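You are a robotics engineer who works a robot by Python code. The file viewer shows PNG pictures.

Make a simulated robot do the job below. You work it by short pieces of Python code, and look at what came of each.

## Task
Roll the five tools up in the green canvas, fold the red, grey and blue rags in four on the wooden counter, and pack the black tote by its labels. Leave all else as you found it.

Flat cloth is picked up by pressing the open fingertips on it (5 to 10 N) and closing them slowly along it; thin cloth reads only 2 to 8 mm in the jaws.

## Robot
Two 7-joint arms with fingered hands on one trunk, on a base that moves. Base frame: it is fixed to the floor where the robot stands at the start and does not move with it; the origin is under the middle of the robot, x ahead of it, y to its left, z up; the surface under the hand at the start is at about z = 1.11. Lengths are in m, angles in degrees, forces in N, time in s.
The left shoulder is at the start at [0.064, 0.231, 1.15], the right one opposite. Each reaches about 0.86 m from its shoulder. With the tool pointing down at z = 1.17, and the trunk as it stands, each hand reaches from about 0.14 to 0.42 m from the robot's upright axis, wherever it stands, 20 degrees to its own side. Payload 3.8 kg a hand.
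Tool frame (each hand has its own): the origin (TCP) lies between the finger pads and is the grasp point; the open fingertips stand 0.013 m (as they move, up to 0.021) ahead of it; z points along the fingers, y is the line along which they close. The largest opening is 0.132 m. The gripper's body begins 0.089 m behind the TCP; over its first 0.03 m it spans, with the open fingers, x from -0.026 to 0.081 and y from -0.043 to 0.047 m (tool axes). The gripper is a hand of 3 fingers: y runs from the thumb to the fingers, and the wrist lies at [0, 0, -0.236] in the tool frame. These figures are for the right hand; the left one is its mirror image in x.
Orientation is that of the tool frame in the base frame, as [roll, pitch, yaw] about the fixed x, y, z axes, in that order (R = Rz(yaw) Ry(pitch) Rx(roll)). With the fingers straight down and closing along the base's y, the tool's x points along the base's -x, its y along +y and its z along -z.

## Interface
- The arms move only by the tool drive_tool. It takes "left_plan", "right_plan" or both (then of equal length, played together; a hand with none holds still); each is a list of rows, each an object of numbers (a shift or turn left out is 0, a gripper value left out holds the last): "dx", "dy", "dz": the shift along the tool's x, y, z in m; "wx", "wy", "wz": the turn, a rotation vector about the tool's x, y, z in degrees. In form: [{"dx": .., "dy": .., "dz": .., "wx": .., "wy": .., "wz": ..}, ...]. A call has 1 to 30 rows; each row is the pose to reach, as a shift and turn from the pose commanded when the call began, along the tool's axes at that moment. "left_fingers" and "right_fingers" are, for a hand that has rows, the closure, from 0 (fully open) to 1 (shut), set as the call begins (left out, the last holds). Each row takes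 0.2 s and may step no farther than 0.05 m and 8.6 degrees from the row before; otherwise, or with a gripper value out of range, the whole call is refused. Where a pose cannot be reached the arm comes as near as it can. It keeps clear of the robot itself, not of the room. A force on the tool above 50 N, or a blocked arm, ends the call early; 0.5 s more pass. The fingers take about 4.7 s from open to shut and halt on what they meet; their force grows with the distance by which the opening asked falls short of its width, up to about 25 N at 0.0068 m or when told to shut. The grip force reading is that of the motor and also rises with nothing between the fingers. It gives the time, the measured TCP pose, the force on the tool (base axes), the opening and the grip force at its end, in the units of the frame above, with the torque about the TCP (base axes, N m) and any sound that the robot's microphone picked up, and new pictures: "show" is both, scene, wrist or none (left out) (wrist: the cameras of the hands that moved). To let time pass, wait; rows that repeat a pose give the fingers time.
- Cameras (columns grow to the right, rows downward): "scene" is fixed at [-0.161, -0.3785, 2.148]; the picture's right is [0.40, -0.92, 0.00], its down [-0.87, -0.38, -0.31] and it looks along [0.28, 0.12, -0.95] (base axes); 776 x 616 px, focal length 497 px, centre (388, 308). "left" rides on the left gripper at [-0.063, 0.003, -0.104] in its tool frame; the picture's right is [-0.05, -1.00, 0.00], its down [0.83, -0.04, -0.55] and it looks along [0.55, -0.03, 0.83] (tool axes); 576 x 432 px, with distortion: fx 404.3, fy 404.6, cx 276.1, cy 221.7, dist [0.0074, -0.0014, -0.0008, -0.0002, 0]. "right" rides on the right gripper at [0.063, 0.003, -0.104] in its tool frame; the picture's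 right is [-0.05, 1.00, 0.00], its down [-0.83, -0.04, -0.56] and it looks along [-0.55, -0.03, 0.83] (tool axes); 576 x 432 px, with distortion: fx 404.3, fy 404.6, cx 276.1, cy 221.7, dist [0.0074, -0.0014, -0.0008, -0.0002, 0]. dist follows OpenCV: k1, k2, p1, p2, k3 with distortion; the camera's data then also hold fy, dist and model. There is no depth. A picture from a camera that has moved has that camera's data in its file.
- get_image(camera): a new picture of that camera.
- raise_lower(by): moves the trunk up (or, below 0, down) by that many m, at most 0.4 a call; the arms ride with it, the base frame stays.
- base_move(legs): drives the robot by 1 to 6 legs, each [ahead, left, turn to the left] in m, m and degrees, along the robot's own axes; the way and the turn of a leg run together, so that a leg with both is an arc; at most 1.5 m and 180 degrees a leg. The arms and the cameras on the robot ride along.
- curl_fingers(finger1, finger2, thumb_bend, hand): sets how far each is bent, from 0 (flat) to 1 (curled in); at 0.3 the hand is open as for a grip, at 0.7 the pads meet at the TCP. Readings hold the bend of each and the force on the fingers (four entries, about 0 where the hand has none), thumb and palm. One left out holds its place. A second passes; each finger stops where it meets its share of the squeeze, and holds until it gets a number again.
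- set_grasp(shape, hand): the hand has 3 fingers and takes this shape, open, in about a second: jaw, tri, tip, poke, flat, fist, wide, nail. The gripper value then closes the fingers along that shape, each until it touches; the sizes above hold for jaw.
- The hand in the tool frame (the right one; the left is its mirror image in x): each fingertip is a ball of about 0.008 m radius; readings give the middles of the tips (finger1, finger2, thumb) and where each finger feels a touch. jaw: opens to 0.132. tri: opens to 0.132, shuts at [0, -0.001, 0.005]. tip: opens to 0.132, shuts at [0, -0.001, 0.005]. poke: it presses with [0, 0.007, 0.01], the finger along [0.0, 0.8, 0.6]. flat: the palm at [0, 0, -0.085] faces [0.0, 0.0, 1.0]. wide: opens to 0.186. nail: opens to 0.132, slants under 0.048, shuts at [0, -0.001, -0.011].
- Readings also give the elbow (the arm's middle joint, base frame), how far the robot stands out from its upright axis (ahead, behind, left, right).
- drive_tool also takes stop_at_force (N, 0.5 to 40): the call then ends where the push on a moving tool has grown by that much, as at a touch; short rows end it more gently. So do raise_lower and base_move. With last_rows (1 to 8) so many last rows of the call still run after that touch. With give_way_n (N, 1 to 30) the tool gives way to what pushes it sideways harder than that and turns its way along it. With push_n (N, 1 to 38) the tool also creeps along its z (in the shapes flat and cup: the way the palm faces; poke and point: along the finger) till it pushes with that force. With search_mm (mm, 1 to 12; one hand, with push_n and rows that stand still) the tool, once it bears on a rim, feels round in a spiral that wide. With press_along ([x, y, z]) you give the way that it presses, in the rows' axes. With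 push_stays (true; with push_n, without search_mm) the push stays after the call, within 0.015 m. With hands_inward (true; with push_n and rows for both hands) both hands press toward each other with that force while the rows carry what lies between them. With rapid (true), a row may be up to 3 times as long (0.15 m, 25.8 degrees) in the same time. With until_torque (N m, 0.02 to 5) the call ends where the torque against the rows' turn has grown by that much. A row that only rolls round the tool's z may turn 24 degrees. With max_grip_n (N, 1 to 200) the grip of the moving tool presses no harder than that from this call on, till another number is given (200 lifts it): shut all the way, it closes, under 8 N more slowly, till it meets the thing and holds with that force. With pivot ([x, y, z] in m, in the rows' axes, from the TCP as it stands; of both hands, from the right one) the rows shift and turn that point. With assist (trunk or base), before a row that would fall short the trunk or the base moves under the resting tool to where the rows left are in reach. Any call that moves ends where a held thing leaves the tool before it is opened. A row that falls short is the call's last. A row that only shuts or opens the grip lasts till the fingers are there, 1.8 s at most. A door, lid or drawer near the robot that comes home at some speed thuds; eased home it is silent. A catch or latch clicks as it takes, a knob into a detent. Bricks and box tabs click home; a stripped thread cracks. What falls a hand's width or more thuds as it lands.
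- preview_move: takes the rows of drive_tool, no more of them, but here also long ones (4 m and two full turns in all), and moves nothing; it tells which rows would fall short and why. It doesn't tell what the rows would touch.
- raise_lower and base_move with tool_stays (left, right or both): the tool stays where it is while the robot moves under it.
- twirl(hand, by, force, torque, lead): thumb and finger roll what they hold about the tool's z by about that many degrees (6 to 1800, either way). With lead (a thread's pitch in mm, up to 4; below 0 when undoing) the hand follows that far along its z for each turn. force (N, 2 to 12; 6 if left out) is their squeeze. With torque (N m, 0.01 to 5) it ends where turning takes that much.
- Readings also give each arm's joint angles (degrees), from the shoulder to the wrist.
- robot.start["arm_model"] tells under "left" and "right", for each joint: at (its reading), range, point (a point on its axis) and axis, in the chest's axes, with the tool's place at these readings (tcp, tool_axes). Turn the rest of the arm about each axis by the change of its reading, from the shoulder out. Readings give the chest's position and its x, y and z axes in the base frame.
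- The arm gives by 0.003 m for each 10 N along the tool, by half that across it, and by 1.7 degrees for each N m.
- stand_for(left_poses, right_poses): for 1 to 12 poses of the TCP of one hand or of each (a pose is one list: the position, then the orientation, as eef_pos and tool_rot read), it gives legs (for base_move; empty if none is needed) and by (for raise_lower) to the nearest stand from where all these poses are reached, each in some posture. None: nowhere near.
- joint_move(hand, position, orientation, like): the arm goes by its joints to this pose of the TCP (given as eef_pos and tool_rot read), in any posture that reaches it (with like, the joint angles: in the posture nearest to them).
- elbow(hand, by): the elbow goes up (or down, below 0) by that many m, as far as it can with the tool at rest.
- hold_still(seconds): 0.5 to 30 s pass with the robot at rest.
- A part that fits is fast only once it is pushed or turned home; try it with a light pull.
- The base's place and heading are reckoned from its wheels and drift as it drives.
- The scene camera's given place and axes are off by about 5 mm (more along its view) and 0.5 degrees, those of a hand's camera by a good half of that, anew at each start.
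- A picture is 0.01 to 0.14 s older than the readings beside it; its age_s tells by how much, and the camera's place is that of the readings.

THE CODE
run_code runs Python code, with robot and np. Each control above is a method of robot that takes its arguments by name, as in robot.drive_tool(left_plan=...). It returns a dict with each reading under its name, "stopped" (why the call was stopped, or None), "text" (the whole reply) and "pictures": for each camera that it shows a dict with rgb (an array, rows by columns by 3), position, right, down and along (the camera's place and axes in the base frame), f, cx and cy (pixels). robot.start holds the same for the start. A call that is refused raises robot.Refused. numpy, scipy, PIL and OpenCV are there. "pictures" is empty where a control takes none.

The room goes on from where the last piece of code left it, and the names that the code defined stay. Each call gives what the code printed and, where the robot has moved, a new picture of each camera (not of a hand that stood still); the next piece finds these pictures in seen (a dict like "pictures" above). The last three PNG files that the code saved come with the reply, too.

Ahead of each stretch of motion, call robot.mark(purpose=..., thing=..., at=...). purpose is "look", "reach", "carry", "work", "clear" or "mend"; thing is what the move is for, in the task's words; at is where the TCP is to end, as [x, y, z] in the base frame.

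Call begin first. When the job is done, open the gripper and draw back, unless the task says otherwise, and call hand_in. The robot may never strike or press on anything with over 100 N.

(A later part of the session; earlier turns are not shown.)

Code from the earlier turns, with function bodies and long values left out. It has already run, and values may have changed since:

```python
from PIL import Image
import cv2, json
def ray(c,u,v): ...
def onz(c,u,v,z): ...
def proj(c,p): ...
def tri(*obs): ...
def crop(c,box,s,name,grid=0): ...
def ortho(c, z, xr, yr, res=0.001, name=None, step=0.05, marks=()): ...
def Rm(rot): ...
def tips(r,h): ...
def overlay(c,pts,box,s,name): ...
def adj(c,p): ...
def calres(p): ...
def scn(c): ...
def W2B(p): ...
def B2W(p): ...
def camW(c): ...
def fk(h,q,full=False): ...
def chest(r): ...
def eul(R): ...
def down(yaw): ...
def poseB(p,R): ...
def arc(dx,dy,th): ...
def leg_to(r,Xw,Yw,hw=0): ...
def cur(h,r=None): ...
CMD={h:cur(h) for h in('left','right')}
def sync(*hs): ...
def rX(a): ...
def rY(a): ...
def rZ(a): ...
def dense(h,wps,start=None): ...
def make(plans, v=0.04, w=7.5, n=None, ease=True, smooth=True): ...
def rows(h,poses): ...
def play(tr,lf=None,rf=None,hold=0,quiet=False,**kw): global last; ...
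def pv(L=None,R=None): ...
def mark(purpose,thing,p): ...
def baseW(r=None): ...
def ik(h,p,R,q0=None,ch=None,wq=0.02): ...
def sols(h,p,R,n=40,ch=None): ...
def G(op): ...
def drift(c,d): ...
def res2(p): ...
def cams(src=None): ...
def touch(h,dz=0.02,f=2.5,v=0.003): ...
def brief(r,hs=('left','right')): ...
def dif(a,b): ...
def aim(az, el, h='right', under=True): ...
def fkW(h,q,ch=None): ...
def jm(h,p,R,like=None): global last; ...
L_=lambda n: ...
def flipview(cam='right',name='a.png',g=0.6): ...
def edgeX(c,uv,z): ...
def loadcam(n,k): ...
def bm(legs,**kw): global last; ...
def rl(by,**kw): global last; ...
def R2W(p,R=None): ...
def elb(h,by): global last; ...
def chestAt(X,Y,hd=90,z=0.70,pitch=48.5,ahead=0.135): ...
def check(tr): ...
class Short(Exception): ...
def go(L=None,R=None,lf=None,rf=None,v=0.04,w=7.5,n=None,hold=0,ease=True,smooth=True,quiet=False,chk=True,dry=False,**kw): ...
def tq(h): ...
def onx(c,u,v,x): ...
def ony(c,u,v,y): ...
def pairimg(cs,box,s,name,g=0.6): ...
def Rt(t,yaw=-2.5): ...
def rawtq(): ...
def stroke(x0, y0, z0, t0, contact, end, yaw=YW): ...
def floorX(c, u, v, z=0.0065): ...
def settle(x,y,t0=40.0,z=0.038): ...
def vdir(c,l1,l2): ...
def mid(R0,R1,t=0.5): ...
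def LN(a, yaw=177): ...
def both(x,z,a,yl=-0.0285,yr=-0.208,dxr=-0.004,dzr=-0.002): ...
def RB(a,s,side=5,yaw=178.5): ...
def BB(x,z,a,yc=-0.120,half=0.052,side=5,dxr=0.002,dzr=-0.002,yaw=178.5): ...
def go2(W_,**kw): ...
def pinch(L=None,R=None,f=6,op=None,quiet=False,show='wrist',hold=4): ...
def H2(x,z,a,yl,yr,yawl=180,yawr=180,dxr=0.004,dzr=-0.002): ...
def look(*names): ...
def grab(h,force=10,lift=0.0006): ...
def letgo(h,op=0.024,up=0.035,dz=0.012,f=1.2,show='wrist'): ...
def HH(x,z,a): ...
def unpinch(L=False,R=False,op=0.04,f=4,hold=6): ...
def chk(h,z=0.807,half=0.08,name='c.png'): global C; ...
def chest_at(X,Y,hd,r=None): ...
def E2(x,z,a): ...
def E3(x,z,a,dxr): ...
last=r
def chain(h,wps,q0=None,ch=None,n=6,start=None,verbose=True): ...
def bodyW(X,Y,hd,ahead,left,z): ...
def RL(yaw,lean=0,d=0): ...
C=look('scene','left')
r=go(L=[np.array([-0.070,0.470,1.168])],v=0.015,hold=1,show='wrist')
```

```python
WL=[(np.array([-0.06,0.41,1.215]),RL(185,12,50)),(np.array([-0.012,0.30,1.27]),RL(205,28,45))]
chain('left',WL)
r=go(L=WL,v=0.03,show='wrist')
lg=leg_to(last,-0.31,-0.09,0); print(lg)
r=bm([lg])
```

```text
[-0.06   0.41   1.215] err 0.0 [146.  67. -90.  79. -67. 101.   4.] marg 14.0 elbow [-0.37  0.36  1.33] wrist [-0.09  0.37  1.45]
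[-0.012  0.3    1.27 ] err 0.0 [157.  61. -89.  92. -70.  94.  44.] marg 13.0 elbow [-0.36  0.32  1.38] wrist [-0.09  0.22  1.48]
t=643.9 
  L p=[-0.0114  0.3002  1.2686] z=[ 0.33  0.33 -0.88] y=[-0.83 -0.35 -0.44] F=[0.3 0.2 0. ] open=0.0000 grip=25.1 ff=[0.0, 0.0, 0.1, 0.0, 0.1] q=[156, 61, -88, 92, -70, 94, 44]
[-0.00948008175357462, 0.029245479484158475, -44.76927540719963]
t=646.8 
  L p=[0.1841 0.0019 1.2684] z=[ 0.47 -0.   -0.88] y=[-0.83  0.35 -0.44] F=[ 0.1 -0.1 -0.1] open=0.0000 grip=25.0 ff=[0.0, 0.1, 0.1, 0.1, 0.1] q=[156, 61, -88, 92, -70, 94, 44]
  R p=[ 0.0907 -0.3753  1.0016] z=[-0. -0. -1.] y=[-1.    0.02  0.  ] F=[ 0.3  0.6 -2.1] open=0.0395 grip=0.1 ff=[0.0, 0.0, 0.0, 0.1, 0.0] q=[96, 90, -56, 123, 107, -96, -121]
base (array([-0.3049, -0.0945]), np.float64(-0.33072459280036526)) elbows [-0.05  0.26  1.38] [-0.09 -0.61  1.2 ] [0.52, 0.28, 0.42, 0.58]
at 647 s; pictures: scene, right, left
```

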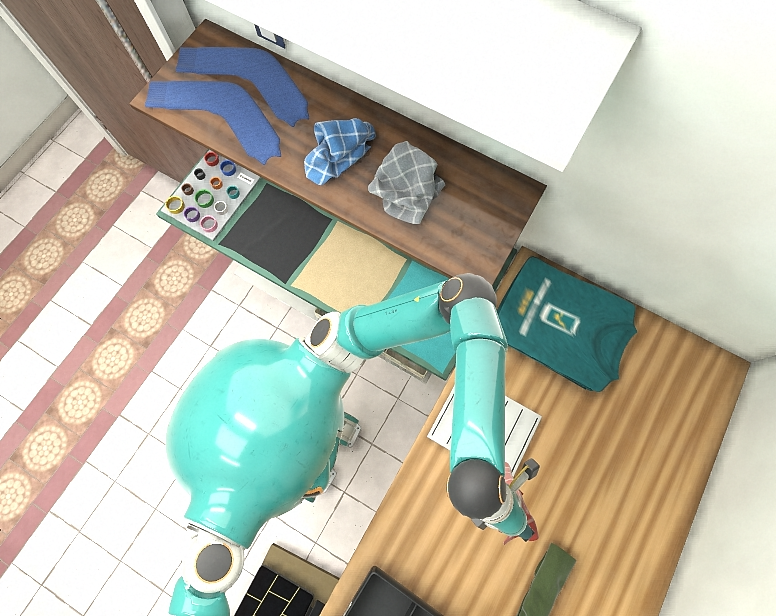

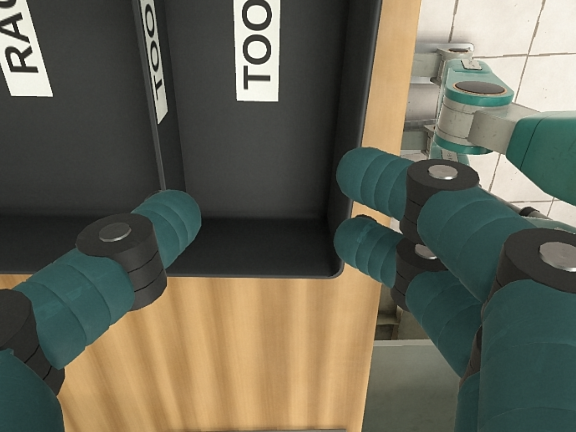

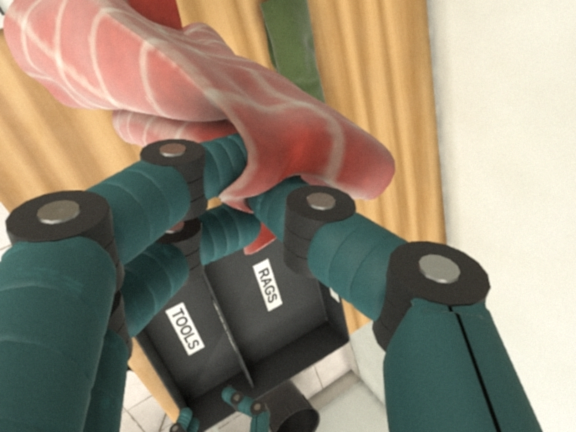

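```python
Rr=aim(68,-2,'right'); cam=np.array([0.03,-0.40,1.09]); p=cam+Rr@np.array([-0.063,-0.003,0.104]); print(p)
chain('right',[(p,Rr)])
mark('look','red rag',p)
r=go(R=[(p,Rr)],rf=G(0.09),v=0.04,w=8,show='wrist')
```

```text
[ 0.0782 -0.2887  1.0809]
[ 0.078 -0.289  1.081] err 0.0 [  90.  119.  -62.  135.  150.  -39. -139.] marg 9.0 elbow [-0.24 -0.63  1.24] wrist [ 0.01 -0.47  1.22]
t=650.1 
  R p=[ 0.0782 -0.2889  1.0809] z=[ 0.31  0.75 -0.58] y=[-0.93  0.38  0.  ] F=[ 1.   0.  -2.6] open=0.0885 grip=0.1 ff=[0.0, 0.0, 0.1, 0.0, 0.1] q=[85, 119, -57, 135, 151, -38, -140]
at 650 s; pictures: scene, right
```

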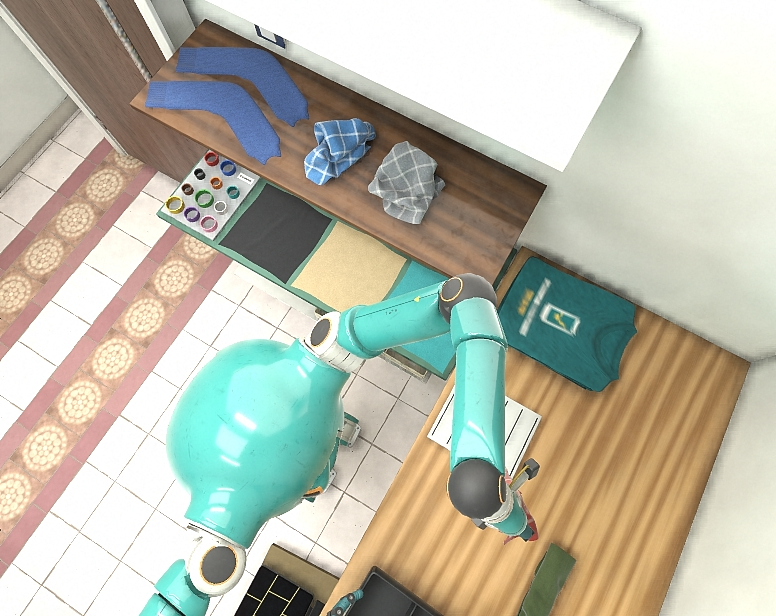

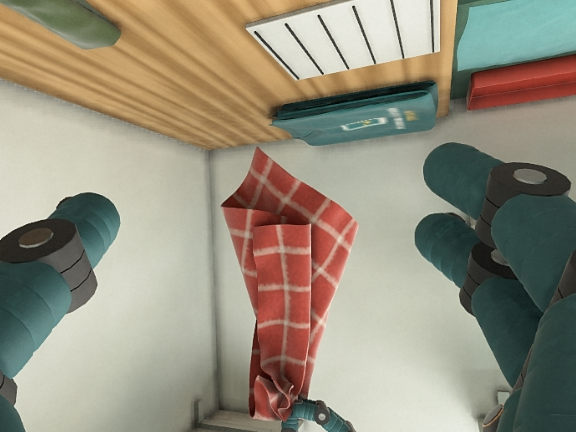

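```python
C=look(); CR1=C['right']
def crop180(c,box,s,name,grid=20):
    im=Image.fromarray(c['rgb']).crop(box).resize((int((box[2]-box[0])*s),int((box[3]-box[1])*s)),Image.BICUBIC).rotate(180)
    a=np.array(im); H,Wd=a.shape[:2]
    for u in range((box[0]//grid+1)*grid,box[2],grid):
        X=Wd-1-int((u+0.5-box[0])*s); cv2.line(a,(X,0),(X,10),(255,0,0),1); cv2.putText(a,str(u),(X-12,22),0,0.4,(255,0,0),1)
    for v in range((box[1]//grid+1)*grid,box[3],grid):
        Y=H-1-int((v+0.5-box[1])*s); cv2.line(a,(0,Y),(10,Y),(255,0,0),1); cv2.putText(a,str(v),(12,Y+4),0,0.4,(255,0,0),1)
    Image.fromarray(a).save(name)
crop180(C['right'],(180,120,400,432),3.2,'a.png')
crop(C['left'],(0,0,420,280),2.4,'b.png',grid=20)
crop(C['scene'],(470,440,570,560),7,'c.png',grid=20)
for uv in [(257,147),(221,207),(358,223),(253,226),(311,225)]:
    print(uv,ony(CR1,*uv,0.02).round(3))
```

```text
(257, 147) [0.235 0.02  0.988]
(221, 207) [0.286 0.02  1.054]
(358, 223) [0.121 0.02  1.082]
(253, 226) [0.244 0.02  1.079]
(311, 225) [0.173 0.02  1.082]
at 650 s; pictures: a.png, b.png, c.png
```

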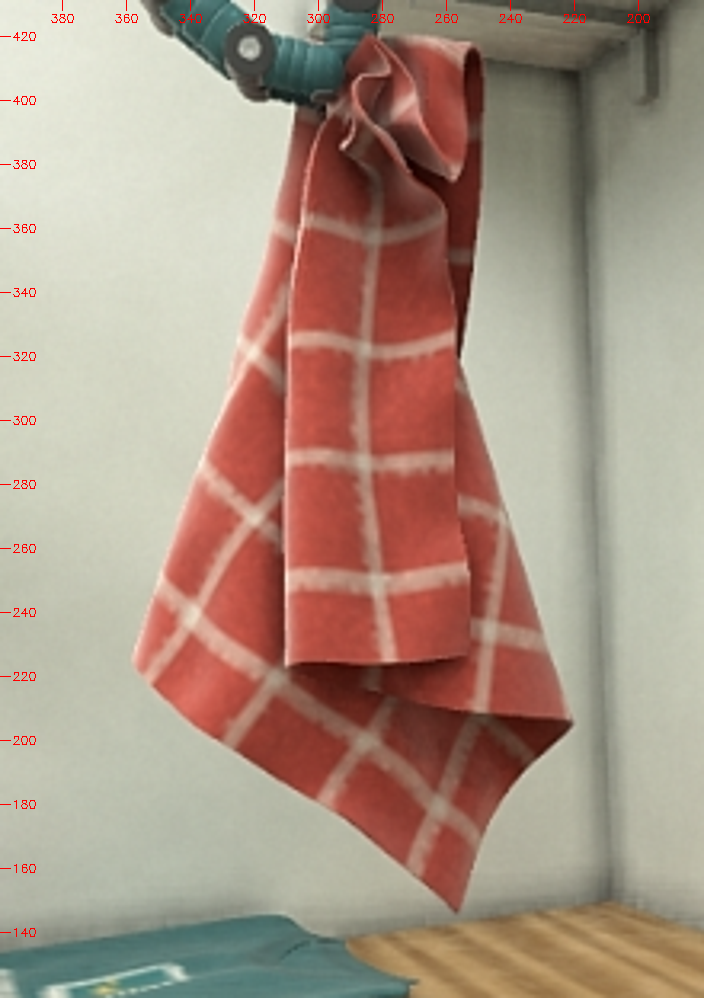

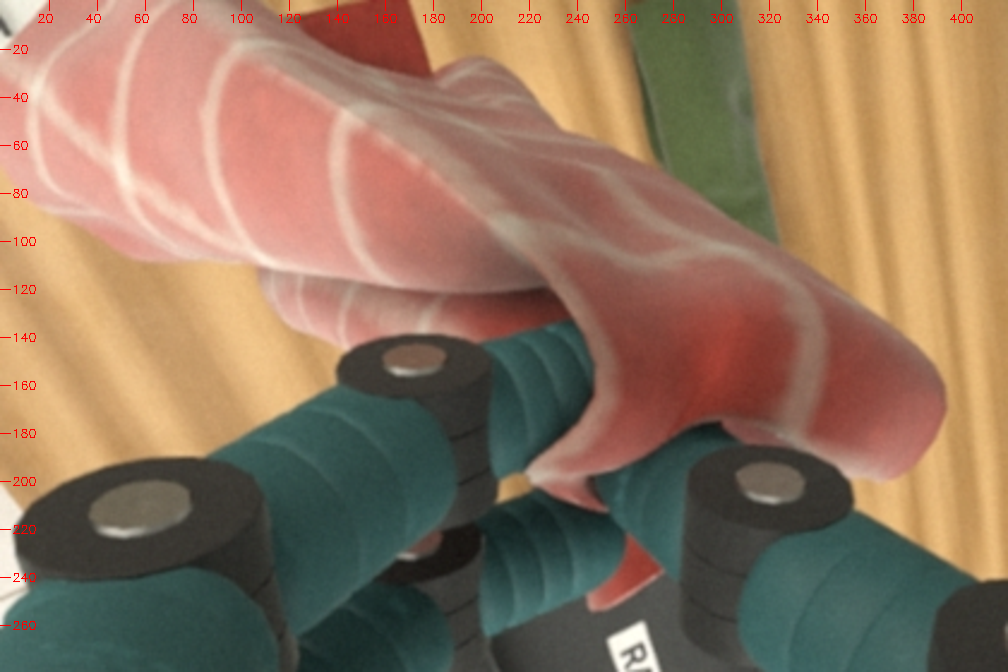

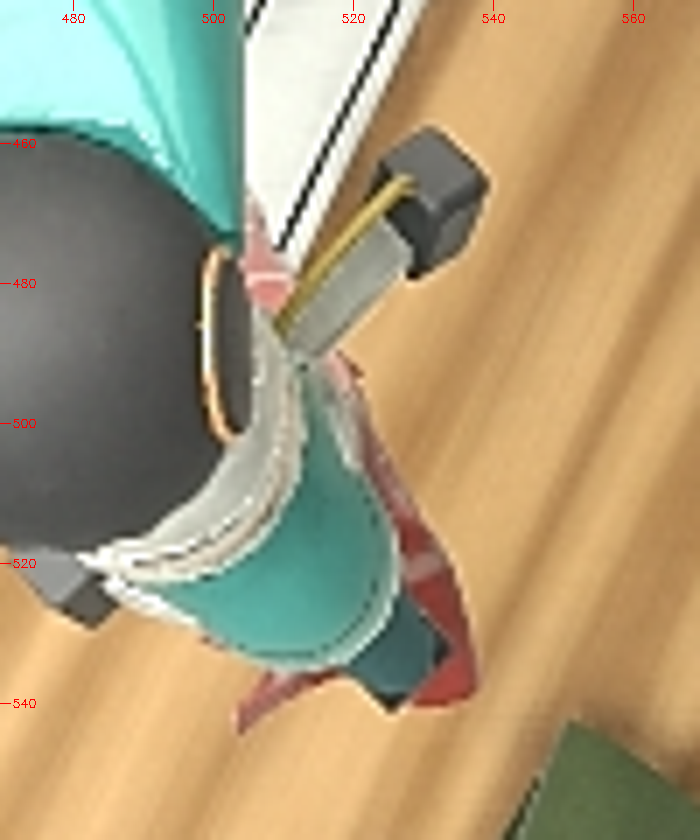

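```python
CS=C['scene']; CL=C['left']
print('B',tri((CR1,311,224),(CS,503.5,544.5)))
print('C',tri((CR1,257,146),(CL,180,32)))
print('fold221',tri((CR1,221,207),(CL,198,23)))
print('flapR',tri((CR1,253,226),(CL,108,113)))
print('left358',tri((CR1,358,223),(CL,45,103)))
for P in [np.array([0.16,-0.04,1.08])]:
    print(proj(CS,P),proj(CL,P))
# check scene drift with the left wrist ball and hand
pL,RLh=cur('left'); print('wrist ball px',proj(CS,pL-RLh[:,2]*0.236),'cam px',proj(CS,CL['position']))
a=CS['rgb'].copy()
for P in [pL-RLh[:,2]*0.236,CL['position'],pL]:
    u,v=proj(CS,P); cv2.circle(a,(int(round(u)),int(round(v))),2,(255,0,255),1)
for k in ('left','right'):
    u,v=proj(CS,B2W(last[k+'_elbow'])); cv2.circle(a,(int(round(u)),int(round(v))),2,(255,0,255),1)
Image.fromarray(a[250:580,400:600]).resize((600,990),Image.BICUBIC).save('a.png')
```

```text
B (array([ 0.194 , -0.0296,  1.0905]), [0.03724434161356703, 0.03724434161356697])
C (array([0.2439, 0.0317, 0.9844]), [0.0032487332804273313, 0.003248733280427217])
fold221 (array([0.2659, 0.0258, 1.0488]), [0.0214430679815202, 0.021443067981520236])
flapR (array([ 0.1904, -0.0065,  1.077 ]), [0.0358490840906683, 0.03584908409066824])
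left358 (array([0.1265, 0.0312, 1.0816]), [0.0026798027612601263, 0.0026798027612600934])
[470.4078 523.6188] [147.103  178.5429]
wrist ball px [476.5298 491.5708] cam px [529.439  478.5034]
at 650 s; pictures: a.png
```

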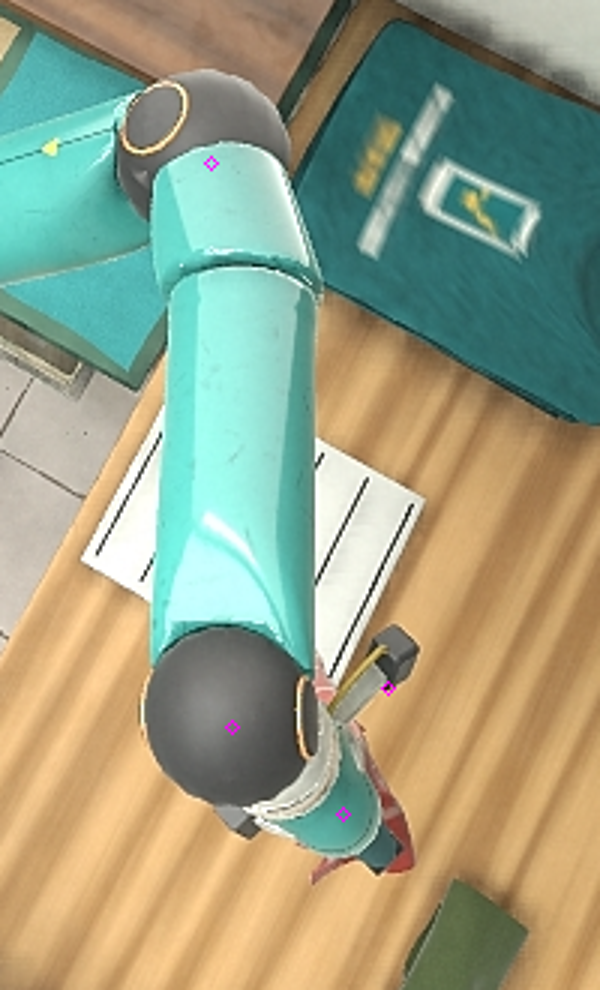

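```python
WL=[(np.array([0.205,0.02,1.235]),RL(240,10,20))]
chain('left',WL)
mark('work','red rag',WL[0][0])
r=go(L=WL,v=0.03,w=7,hold=3)
C=look(); CR1=C['right']
crop180(C['right'],(180,80,400,432),2.8,'a.png')
```

```text
[0.205 0.02  1.235] err 0.0 [ 156.   53. -101.   73.  -56.  100.  110.] marg 14.0 elbow [-0.03  0.22  1.38] wrist [0.17 0.01 1.47]
t=653.6 
  L p=[0.2056 0.0197 1.2347] z=[ 0.17  0.06 -0.98] y=[-0.49 -0.86 -0.14] F=[ 0.5 -0.2 -0.1] open=0.0000 grip=25.0 ff=[0.0, 0.0, 0.0, 0.0, 0.1] q=[154, 53, -99, 73, -58, 101, 111]
at 654 s; pictures: scene, left, a.png
```

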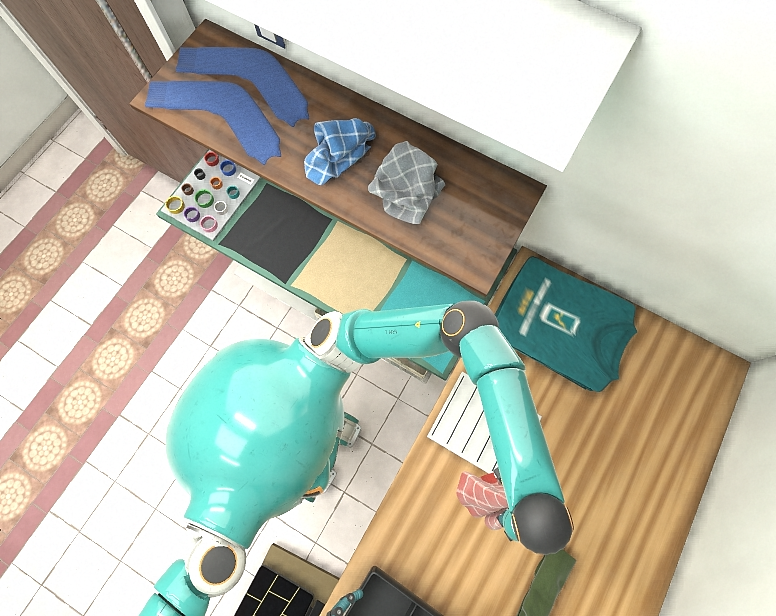

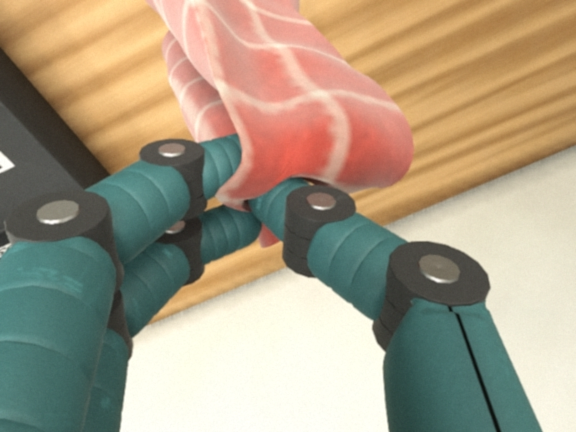

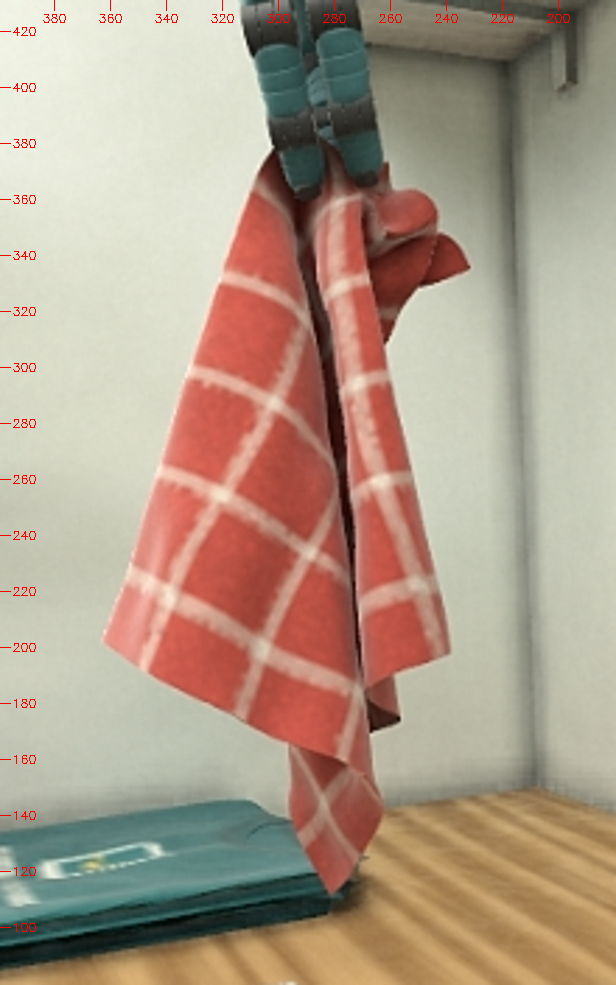

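```python
crop(C['scene'],(440,450,540,550),8,'a.png',grid=10)
crop180(C['right'],(220,100,320,260),6,'b.png',grid=10)
crop(C['left'],(100,0,420,260),3,'c.png',grid=20)
```

```text
at 654 s; pictures: a.png, b.png, c.png
```

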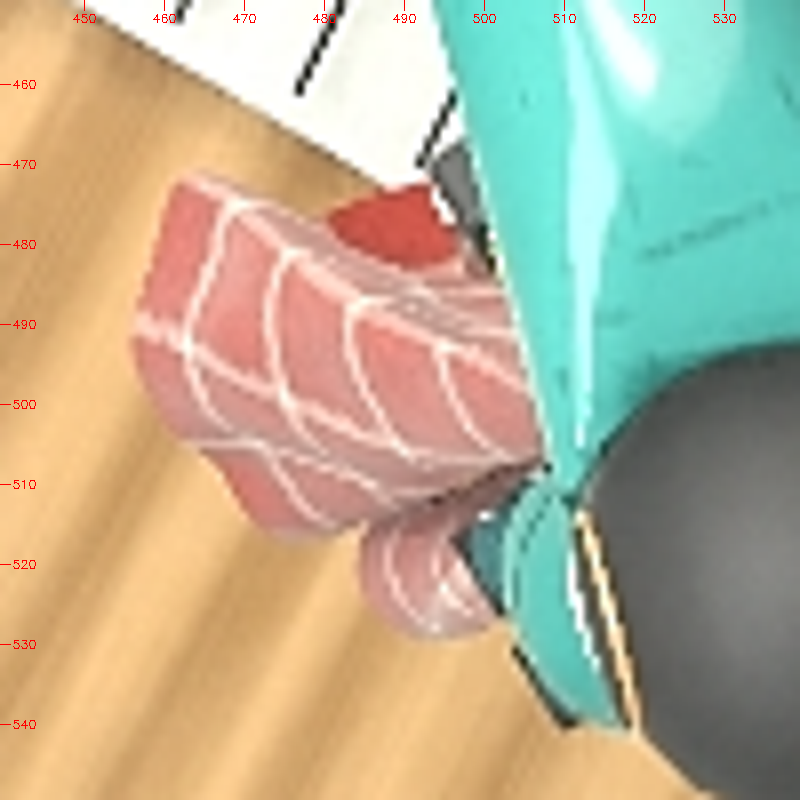

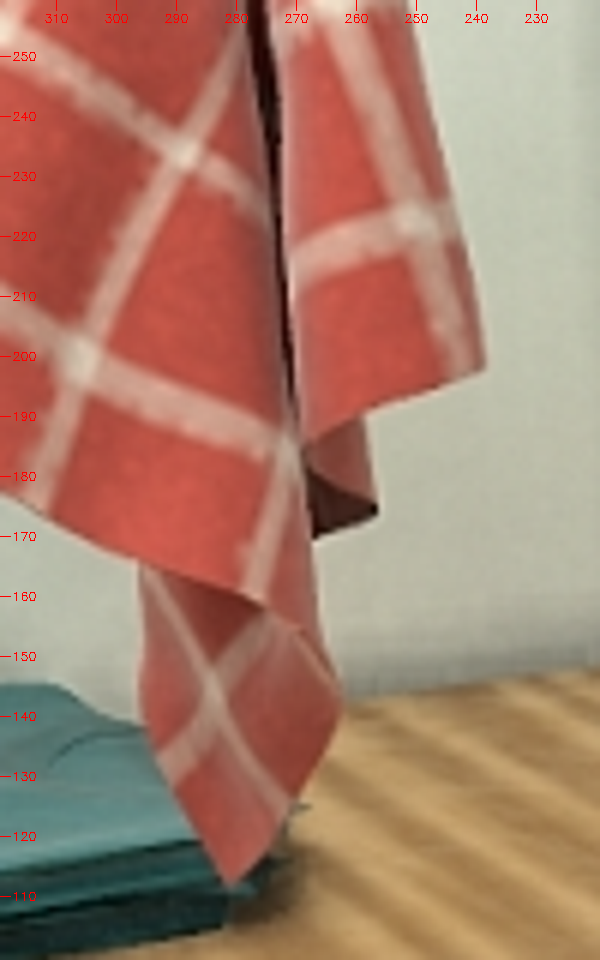

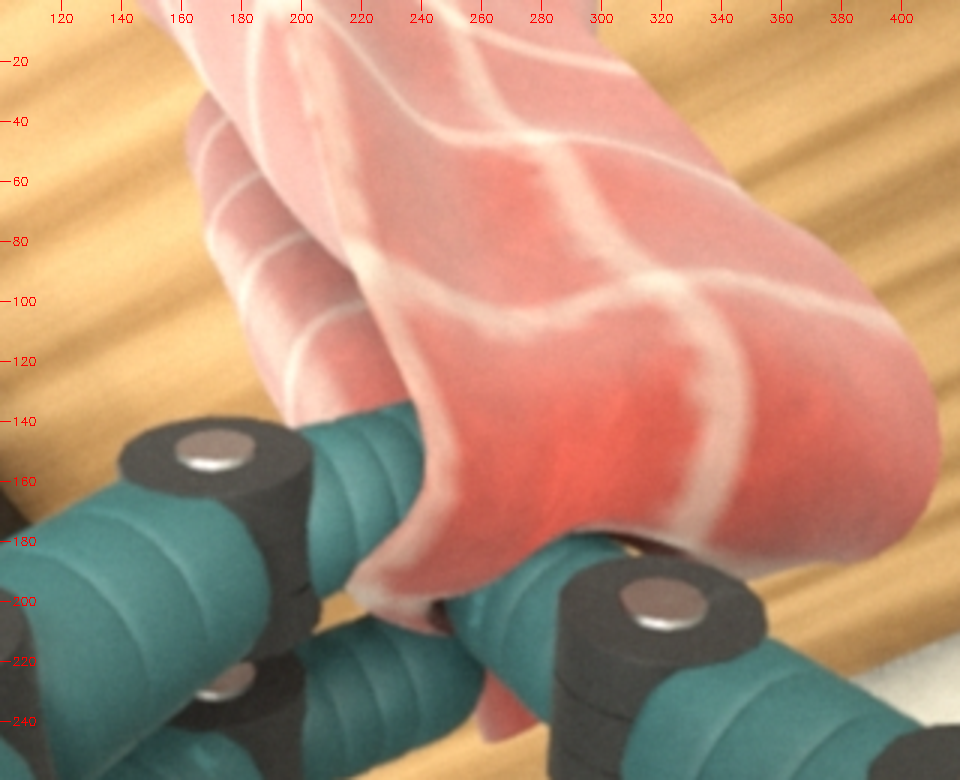

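```python
CS=C['scene']
print(tri((CR1,281,112),(CS,493,472)))
print(tri((CR1,296,140),(CS,480,477)))
def side(h,hd,pitch=0):
    # hand pointing at heading hd, pitched up by pitch, closing axis level, camera underneath
    return aim(hd,pitch+33.5,h)
Rr=side('right',98,12); pc=np.array([0.19,0.085,0.975]); p=pc-Rr[:,2]*0.12-[0,0,0.0]
WR=[(np.array([0.17,-0.16,0.99]),side('right',85,-10)),(p,Rr)]
chain('right',WR)
```

```text
(array([0.2035, 0.0762, 0.9326]), [0.020700661782955813, 0.020700661782955865])
(array([0.1746, 0.0485, 0.9776]), [0.020674702186748224, 0.02067470218674828])
[ 0.17 -0.16  0.99] err 0.0 [  61.   71.  -46.  109.  152.  -37. -170.] marg 2.0 elbow [-0.07 -0.6   1.05] wrist [ 0.15 -0.39  1.03]
[ 0.206 -0.031  0.95 ] err 0.0 [  54.   10.   -6.   71.  114.  -78. -170.] marg 2.0 elbow [-0.05 -0.34  0.87] wrist [ 0.24 -0.26  0.9 ]
at 654 s; pictures: none, as the robot has not moved
```

```python
WL=[(np.array([0.26,0.0,1.34]),RL(190,32,15))]
pc=np.array([0.297,0.056,1.075]); Rr=side('right',52,5)
WR=[(pc-Rr[:,2]*0.17,Rr)]
chain('left',WL); q=chain('right',WR+[(pc,Rr)])
t=pv(L=WL+WL,R=WR+[(pc,Rr)])
```

```text
[0.26 0.   1.34] err 0.0 [160.  44. -96.  58. -75. 100.  54.] marg 10.0 elbow [-0.04  0.16  1.4 ] wrist [ 0.14 -0.03  1.54]
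[ 0.193 -0.077  1.06 ] err 0.1 [ 100.   67.  -94.  132.  136.   43. -143.] marg 12.0 elbow [ 0.01 -0.54  1.15] wrist [ 0.05 -0.26  1.04]
[0.297 0.056 1.075] err 0.0 [ 107.   41.  -91.   99.  144.   36. -141.] marg 20.0 elbow [ 0.08 -0.4   1.14] wrist [ 0.15 -0.13  1.05]
every row is in reach
left fingertips at the last pose, as now bent (base frame): [[-0.169, -0.684, 1.333], [-0.193, -0.684, 1.331], [-0.181, -0.693, 1.338]]
right fingertips at the last pose, as now bent (base frame): [[-0.088, -0.7, 1.064], [-0.089, -0.697, 1.088], [-0.165, -0.773, 1.076]]
at 654 s; pictures: scene
```

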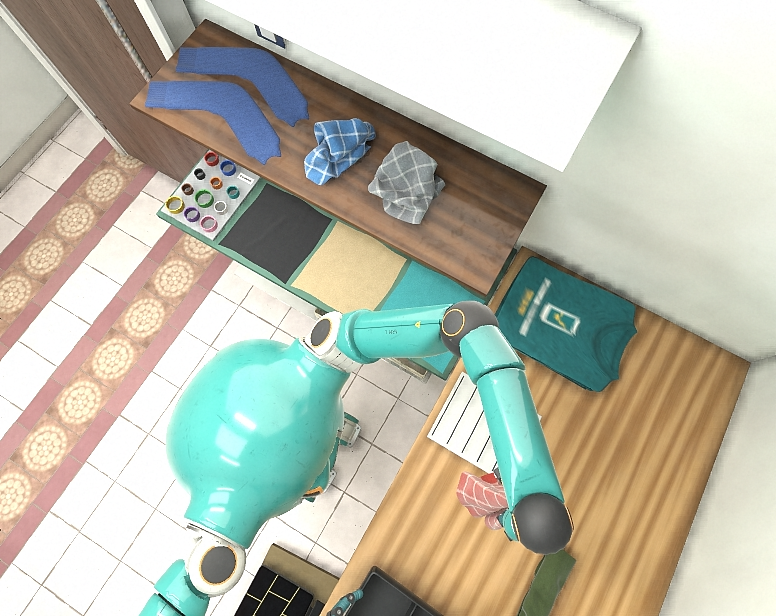

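```python
mark('reach','red rag',pc)
r=go(L=WL,R=WR,rf=G(0.06),v=0.035,w=7,hold=3)
C=look(); CR1=C['right']; CL=C['left']; CS=C['scene']
crop180(C['right'],(150,0,450,432),2.3,'a.png')
print(B2W(r['right_elbow']),B2W(r['left_elbow']))
```

```text
t=657.5 
  L p=[ 0.2604 -0.001   1.3406] z=[ 0.51  0.14 -0.85] y=[-0.84 -0.13 -0.53] F=[ 0.2 -0.3 -0.4] open=0.0000 grip=25.3 ff=[0.0, 0.0, 0.0, 0.1, 0.0] q=[160, 44, -96, 58, -75, 100, 54]
  R p=[ 0.1932 -0.0776  1.0609] z=[0.61 0.78 0.09] y=[-0.79  0.62 -0.  ] F=[ 0.6 -0.6 -2.9] open=0.0602 grip=0.1 ff=[0.0, 0.1, 0.0, 0.0, 0.0] q=[51, 44, -33, 130, 16, -28, -51]
[-0.0639 -0.5131  0.9199] [-0.0355  0.1628  1.3981]
at 659 s; pictures: scene, right, left, a.png
```

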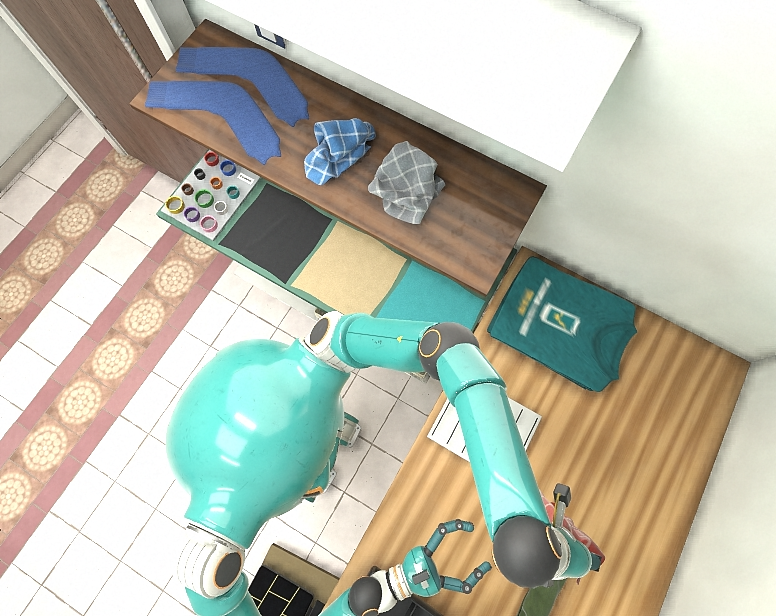

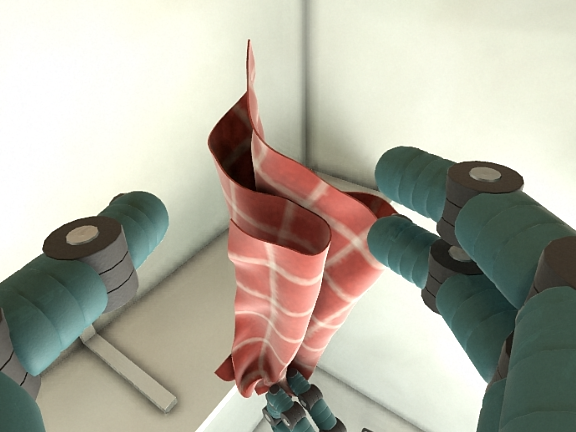

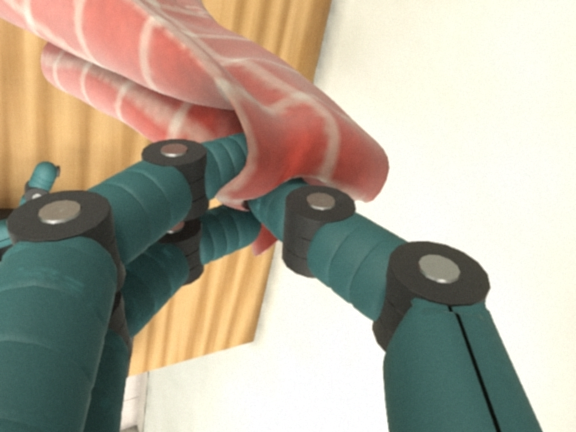

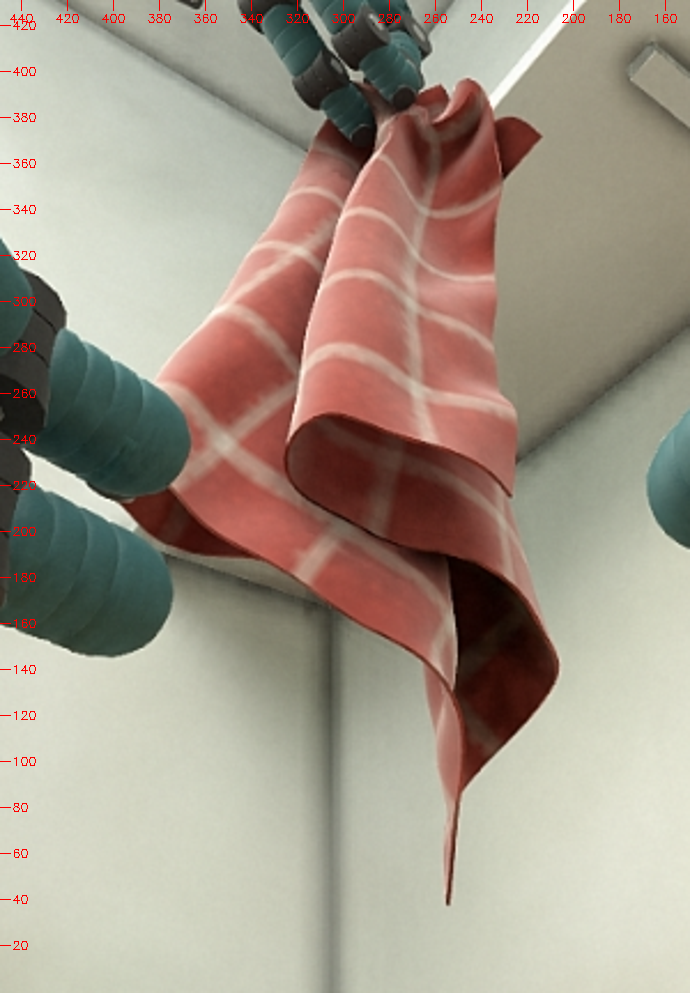

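```python
o,d=ray(CR1,249,39); print(o,d)
for t in (0.26,0.28,0.30,0.32): P=o+d*t; print(t,P.round(3),np.linalg.norm(P-cur('left')[0]).round(3))
r=elb('right',0.12)
CR2=look('right')['right']
```

```text
[ 0.1295 -0.1527  0.9889] [0.6496 0.7178 0.2507]
0.26 [0.298 0.034 1.054] 0.291
0.28 [0.311 0.048 1.059] 0.29
0.3 [0.324 0.063 1.064] 0.291
0.32 [0.337 0.077 1.069] 0.293
t=661.4 
  R p=[ 0.1933 -0.078   1.0604] z=[0.62 0.78 0.09] y=[-0.78  0.62  0.  ] F=[ 0.7 -1.  -3.1] open=0.0602 grip=0.0 ff=[0.1, 0.0, 0.0, 0.0, 0.1] q=[72, 62, -61, 131, -26, -31, 7]
elbow [-0.02  -0.554  1.042] [0.59, 0.28, 0.34, 0.52]
at 662 s; pictures: scene
```

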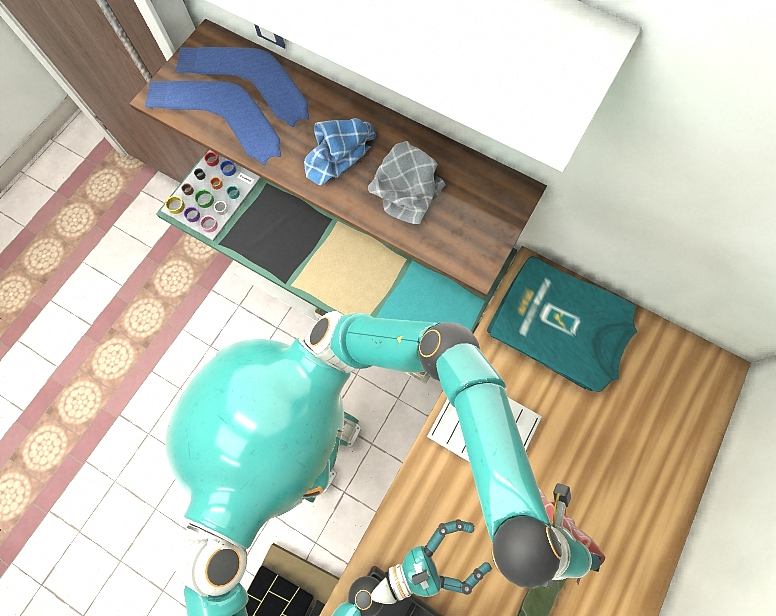

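```python
sync('right')
Rr=side('right',48,8); pc=np.array([0.311,0.048,1.075])
r=go(R=[(pc-Rr[:,2]*0.065,Rr)],rf=G(0.045),v=0.025,hold=1)
CR3=look('right')['right']
crop180(CR3,(150,0,450,432),2.3,'a.png'); print(B2W(r['right_elbow']))
crop180(CR2,(220,20,290,110),8,'b.png',grid=10)
```

```text
t=663.2 
  R p=[0.2675 0.0013 1.0658] z=[0.66 0.74 0.14] y=[-0.75  0.67  0.  ] F=[ 0.7 -1.1 -3.1] open=0.0450 grip=0.1 ff=[0.0, 0.0, 0.0, 0.0, 0.0] q=[80, 44, -62, 112, -26, -32, 3]
[ 0.0357 -0.4618  1.018 ]
at 663 s; pictures: scene, right, a.png, b.png
```

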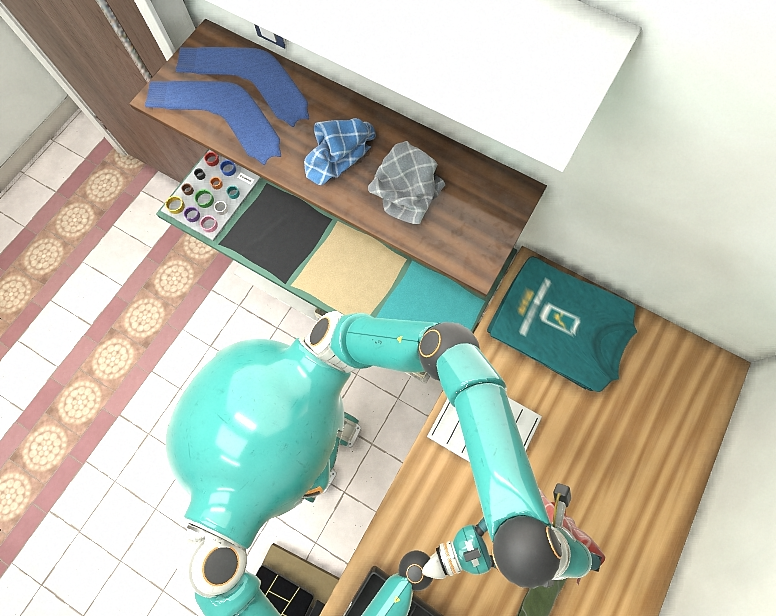

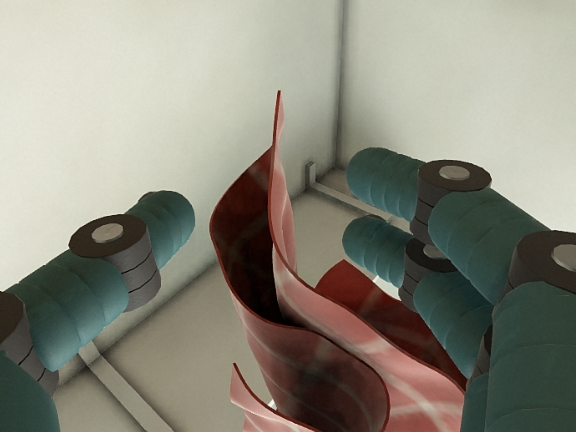

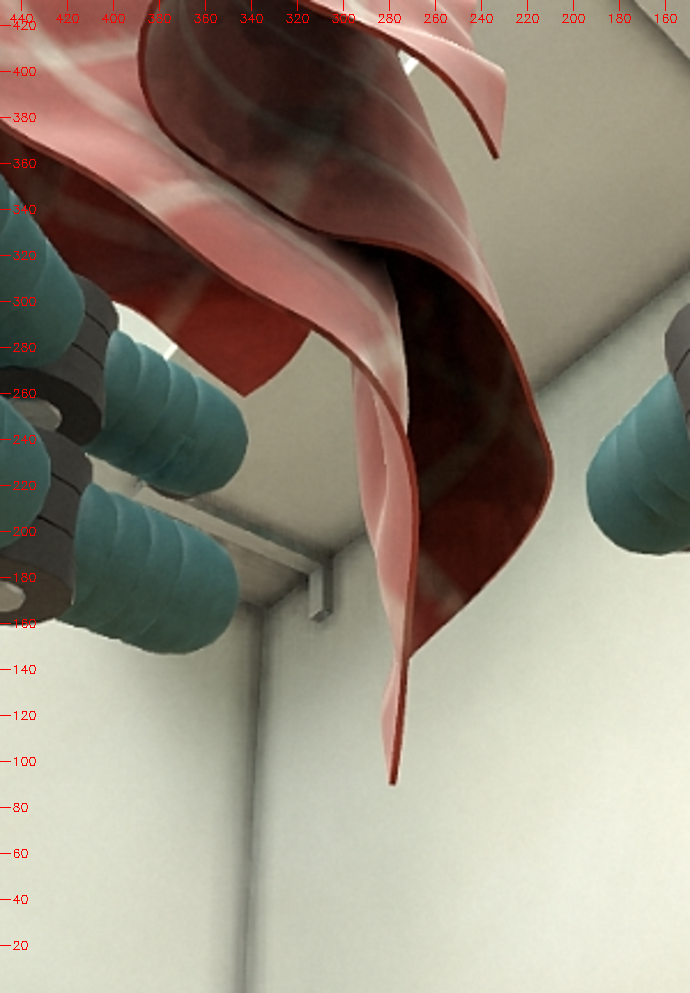

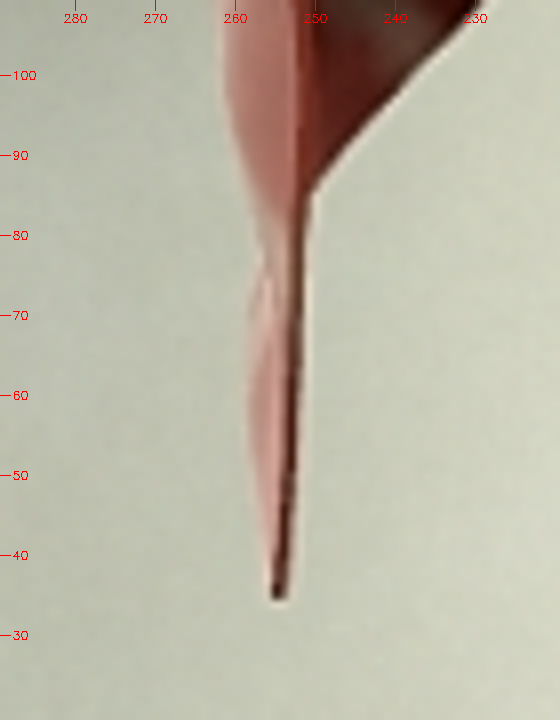

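```python
print(tri((CR2,254.7,34.5),(CR3,278.5,90)),tri((CR1,249,39),(CR3,278.5,90)))
print('B',tri((CR1,227,216),(CR3,234,363)))
```

```text
(array([0.301 , 0.0417, 1.0539]), [0.0004712761390674667, 0.00047127613906738404]) (array([0.31  , 0.0495, 1.0591]), [0.001878618694556666, 0.0018786186945566209])
B (array([ 0.2776, -0.0207,  1.1408]), [0.0016715589623973665, 0.0016715589623974474])
at 663 s; pictures: none, as the robot has not moved
```

```python
tip=np.array([0.304,0.044,1.0555]); Rr=side('right',49,10); pc=tip+[0,0,0.021]-Rr[:,2]*0.005
r=go(R=[(pc,Rr)],rf=G(0.036),v=0.018,hold=1,show='wrist')
Image.fromarray(r['pictures']['right']['rgb']).rotate(180).save('a.png')
```

```text
t=664.9 
  R p=[0.3001 0.0407 1.075 ] z=[0.64 0.75 0.17] y=[-0.76  0.65 -0.  ] F=[ 0.5 -0.6 -3.2] open=0.0348 grip=0.0 ff=[0.1, 0.1, 0.0, 0.0, 0.1] q=[82, 36, -61, 100, -29, -27, 5]
at 665 s; pictures: scene, right, a.png
```

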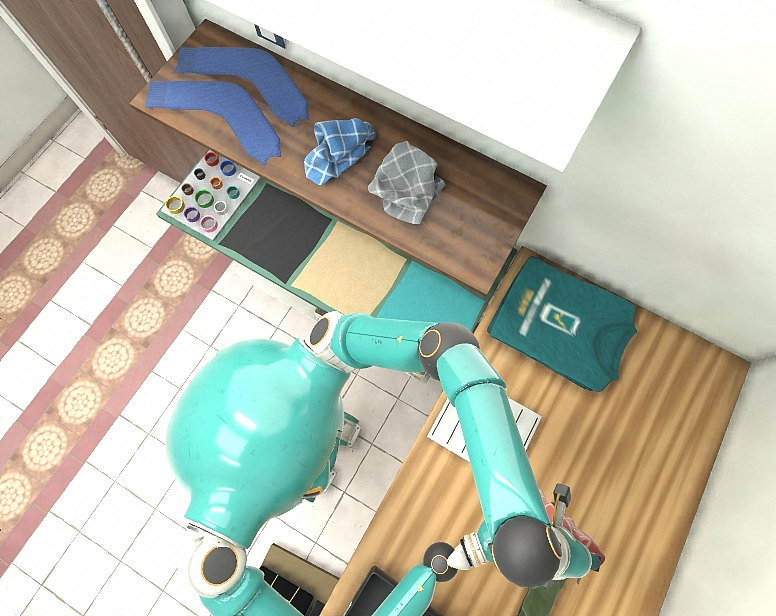

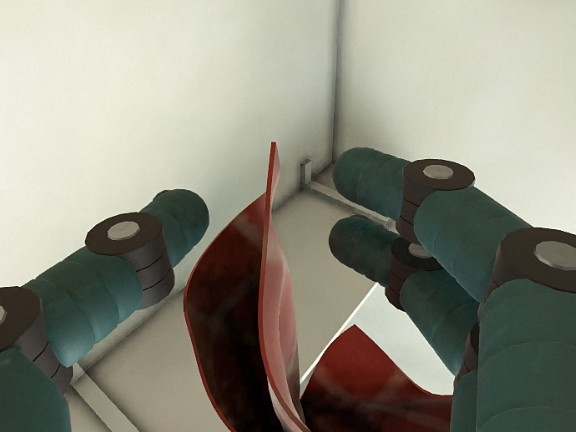

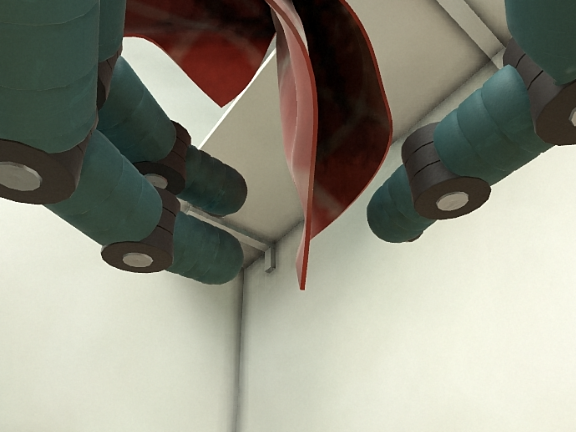

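```python
CR4=cams(last['pictures'])['right']
P,e=tri((CR2,254.7,34.5),(CR3,278.5,90),(CR4,273.5,142)); p,Rr_=cur('right'); print(P,e,Rr_.T@(P-p))
d=Rr_.T@(P-p); adv=float(np.clip(d[2]-0.004,-0.01,0.01)); print(adv)
r=go(R=[CMD['right'][0]+Rr_[:,2]*adv],n=1,hold=5,rf=1.0,max_grip_n=200,show='wrist'); print(last['right_fingertips'])
```

```text
[0.2988 0.0396 1.053 ] [0.0007309123750901961, 0.0004206080956245582, 0.0005080782235795667] [ 0.0214  0.0004 -0.0053]
-0.009332722555559014
t=666.5 
  R p=[0.2944 0.0338 1.0735] z=[0.64 0.75 0.17] y=[-0.76  0.65 -0.  ] F=[ 0.4 -1.1 -2.6] open=0.0000 grip=13.6 ff=[0.0, 0.1, 0.1, 0.1, 0.1] q=[81, 37, -61, 102, -29, -28, 5]
[[0.0122, 0.008, 0.0078], [-0.0127, 0.0076, 0.0075], [0.0004, -0.0081, 0.0062]]
at 667 s; pictures: scene, right
```

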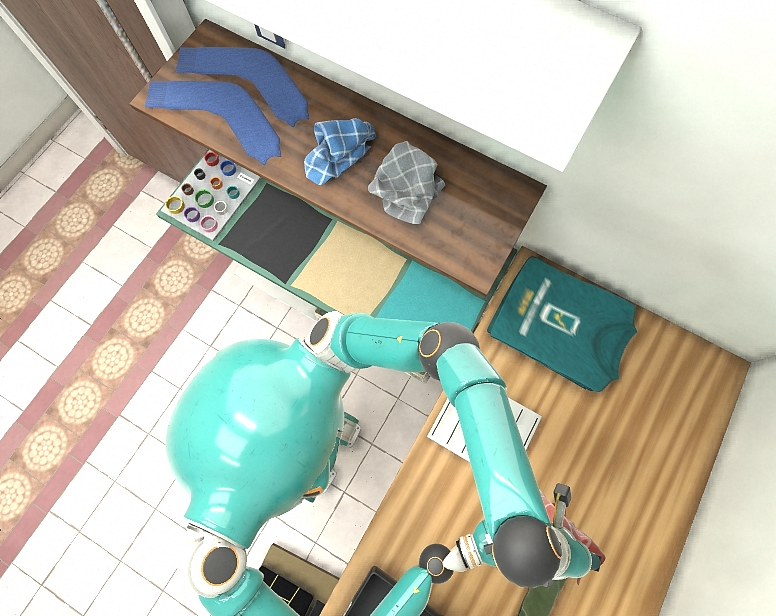

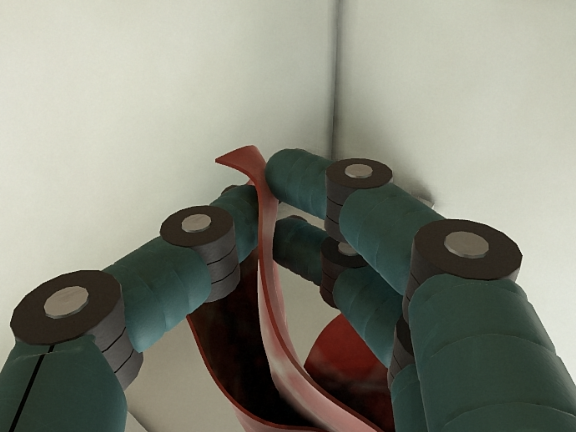

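```python
WL=[(np.array([0.27,0.03,1.26]),RL(205,35,-10)),(np.array([0.225,-0.075,1.12]),side('left',-50,-30))]
WR=[(np.array([0.29,-0.13,1.13]),side('right',65,-40)),(np.array([0.30,-0.245,1.28]),RL(185,18,15))]
chain('left',WL); chain('right',WR)
go(L=WL,R=WR,v=0.03,w=7,dry=True)
```

```text
[0.27 0.03 1.26] err 0.0 [153.  64. -95.  87. -75.  80.  80.] marg 17.0 elbow [-0.04  0.28  1.36] wrist [0.14 0.05 1.45]
[ 0.225 -0.075  1.12 ] err 0.0 [ 129.   77.  -91.  123. -107.   30.  136.] marg 21.0 elbow [-0.03  0.35  1.27] wrist [0.09 0.08 1.24]
[ 0.29 -0.13  1.13] err 0.0 [ 158.   56. -139.   91.    8.   32.   26.] marg 8.0 elbow [-0.03 -0.44  1.37] wrist [ 0.21 -0.29  1.28]
[ 0.3   -0.245  1.28 ] err 0.0 [ 164.   38. -145.   44.  -22.   87.   12.] marg 2.0 elbow [-0.04 -0.34  1.4 ] wrist [ 0.23 -0.26  1.5 ]
dry True 17
at 667 s; pictures: scene
```

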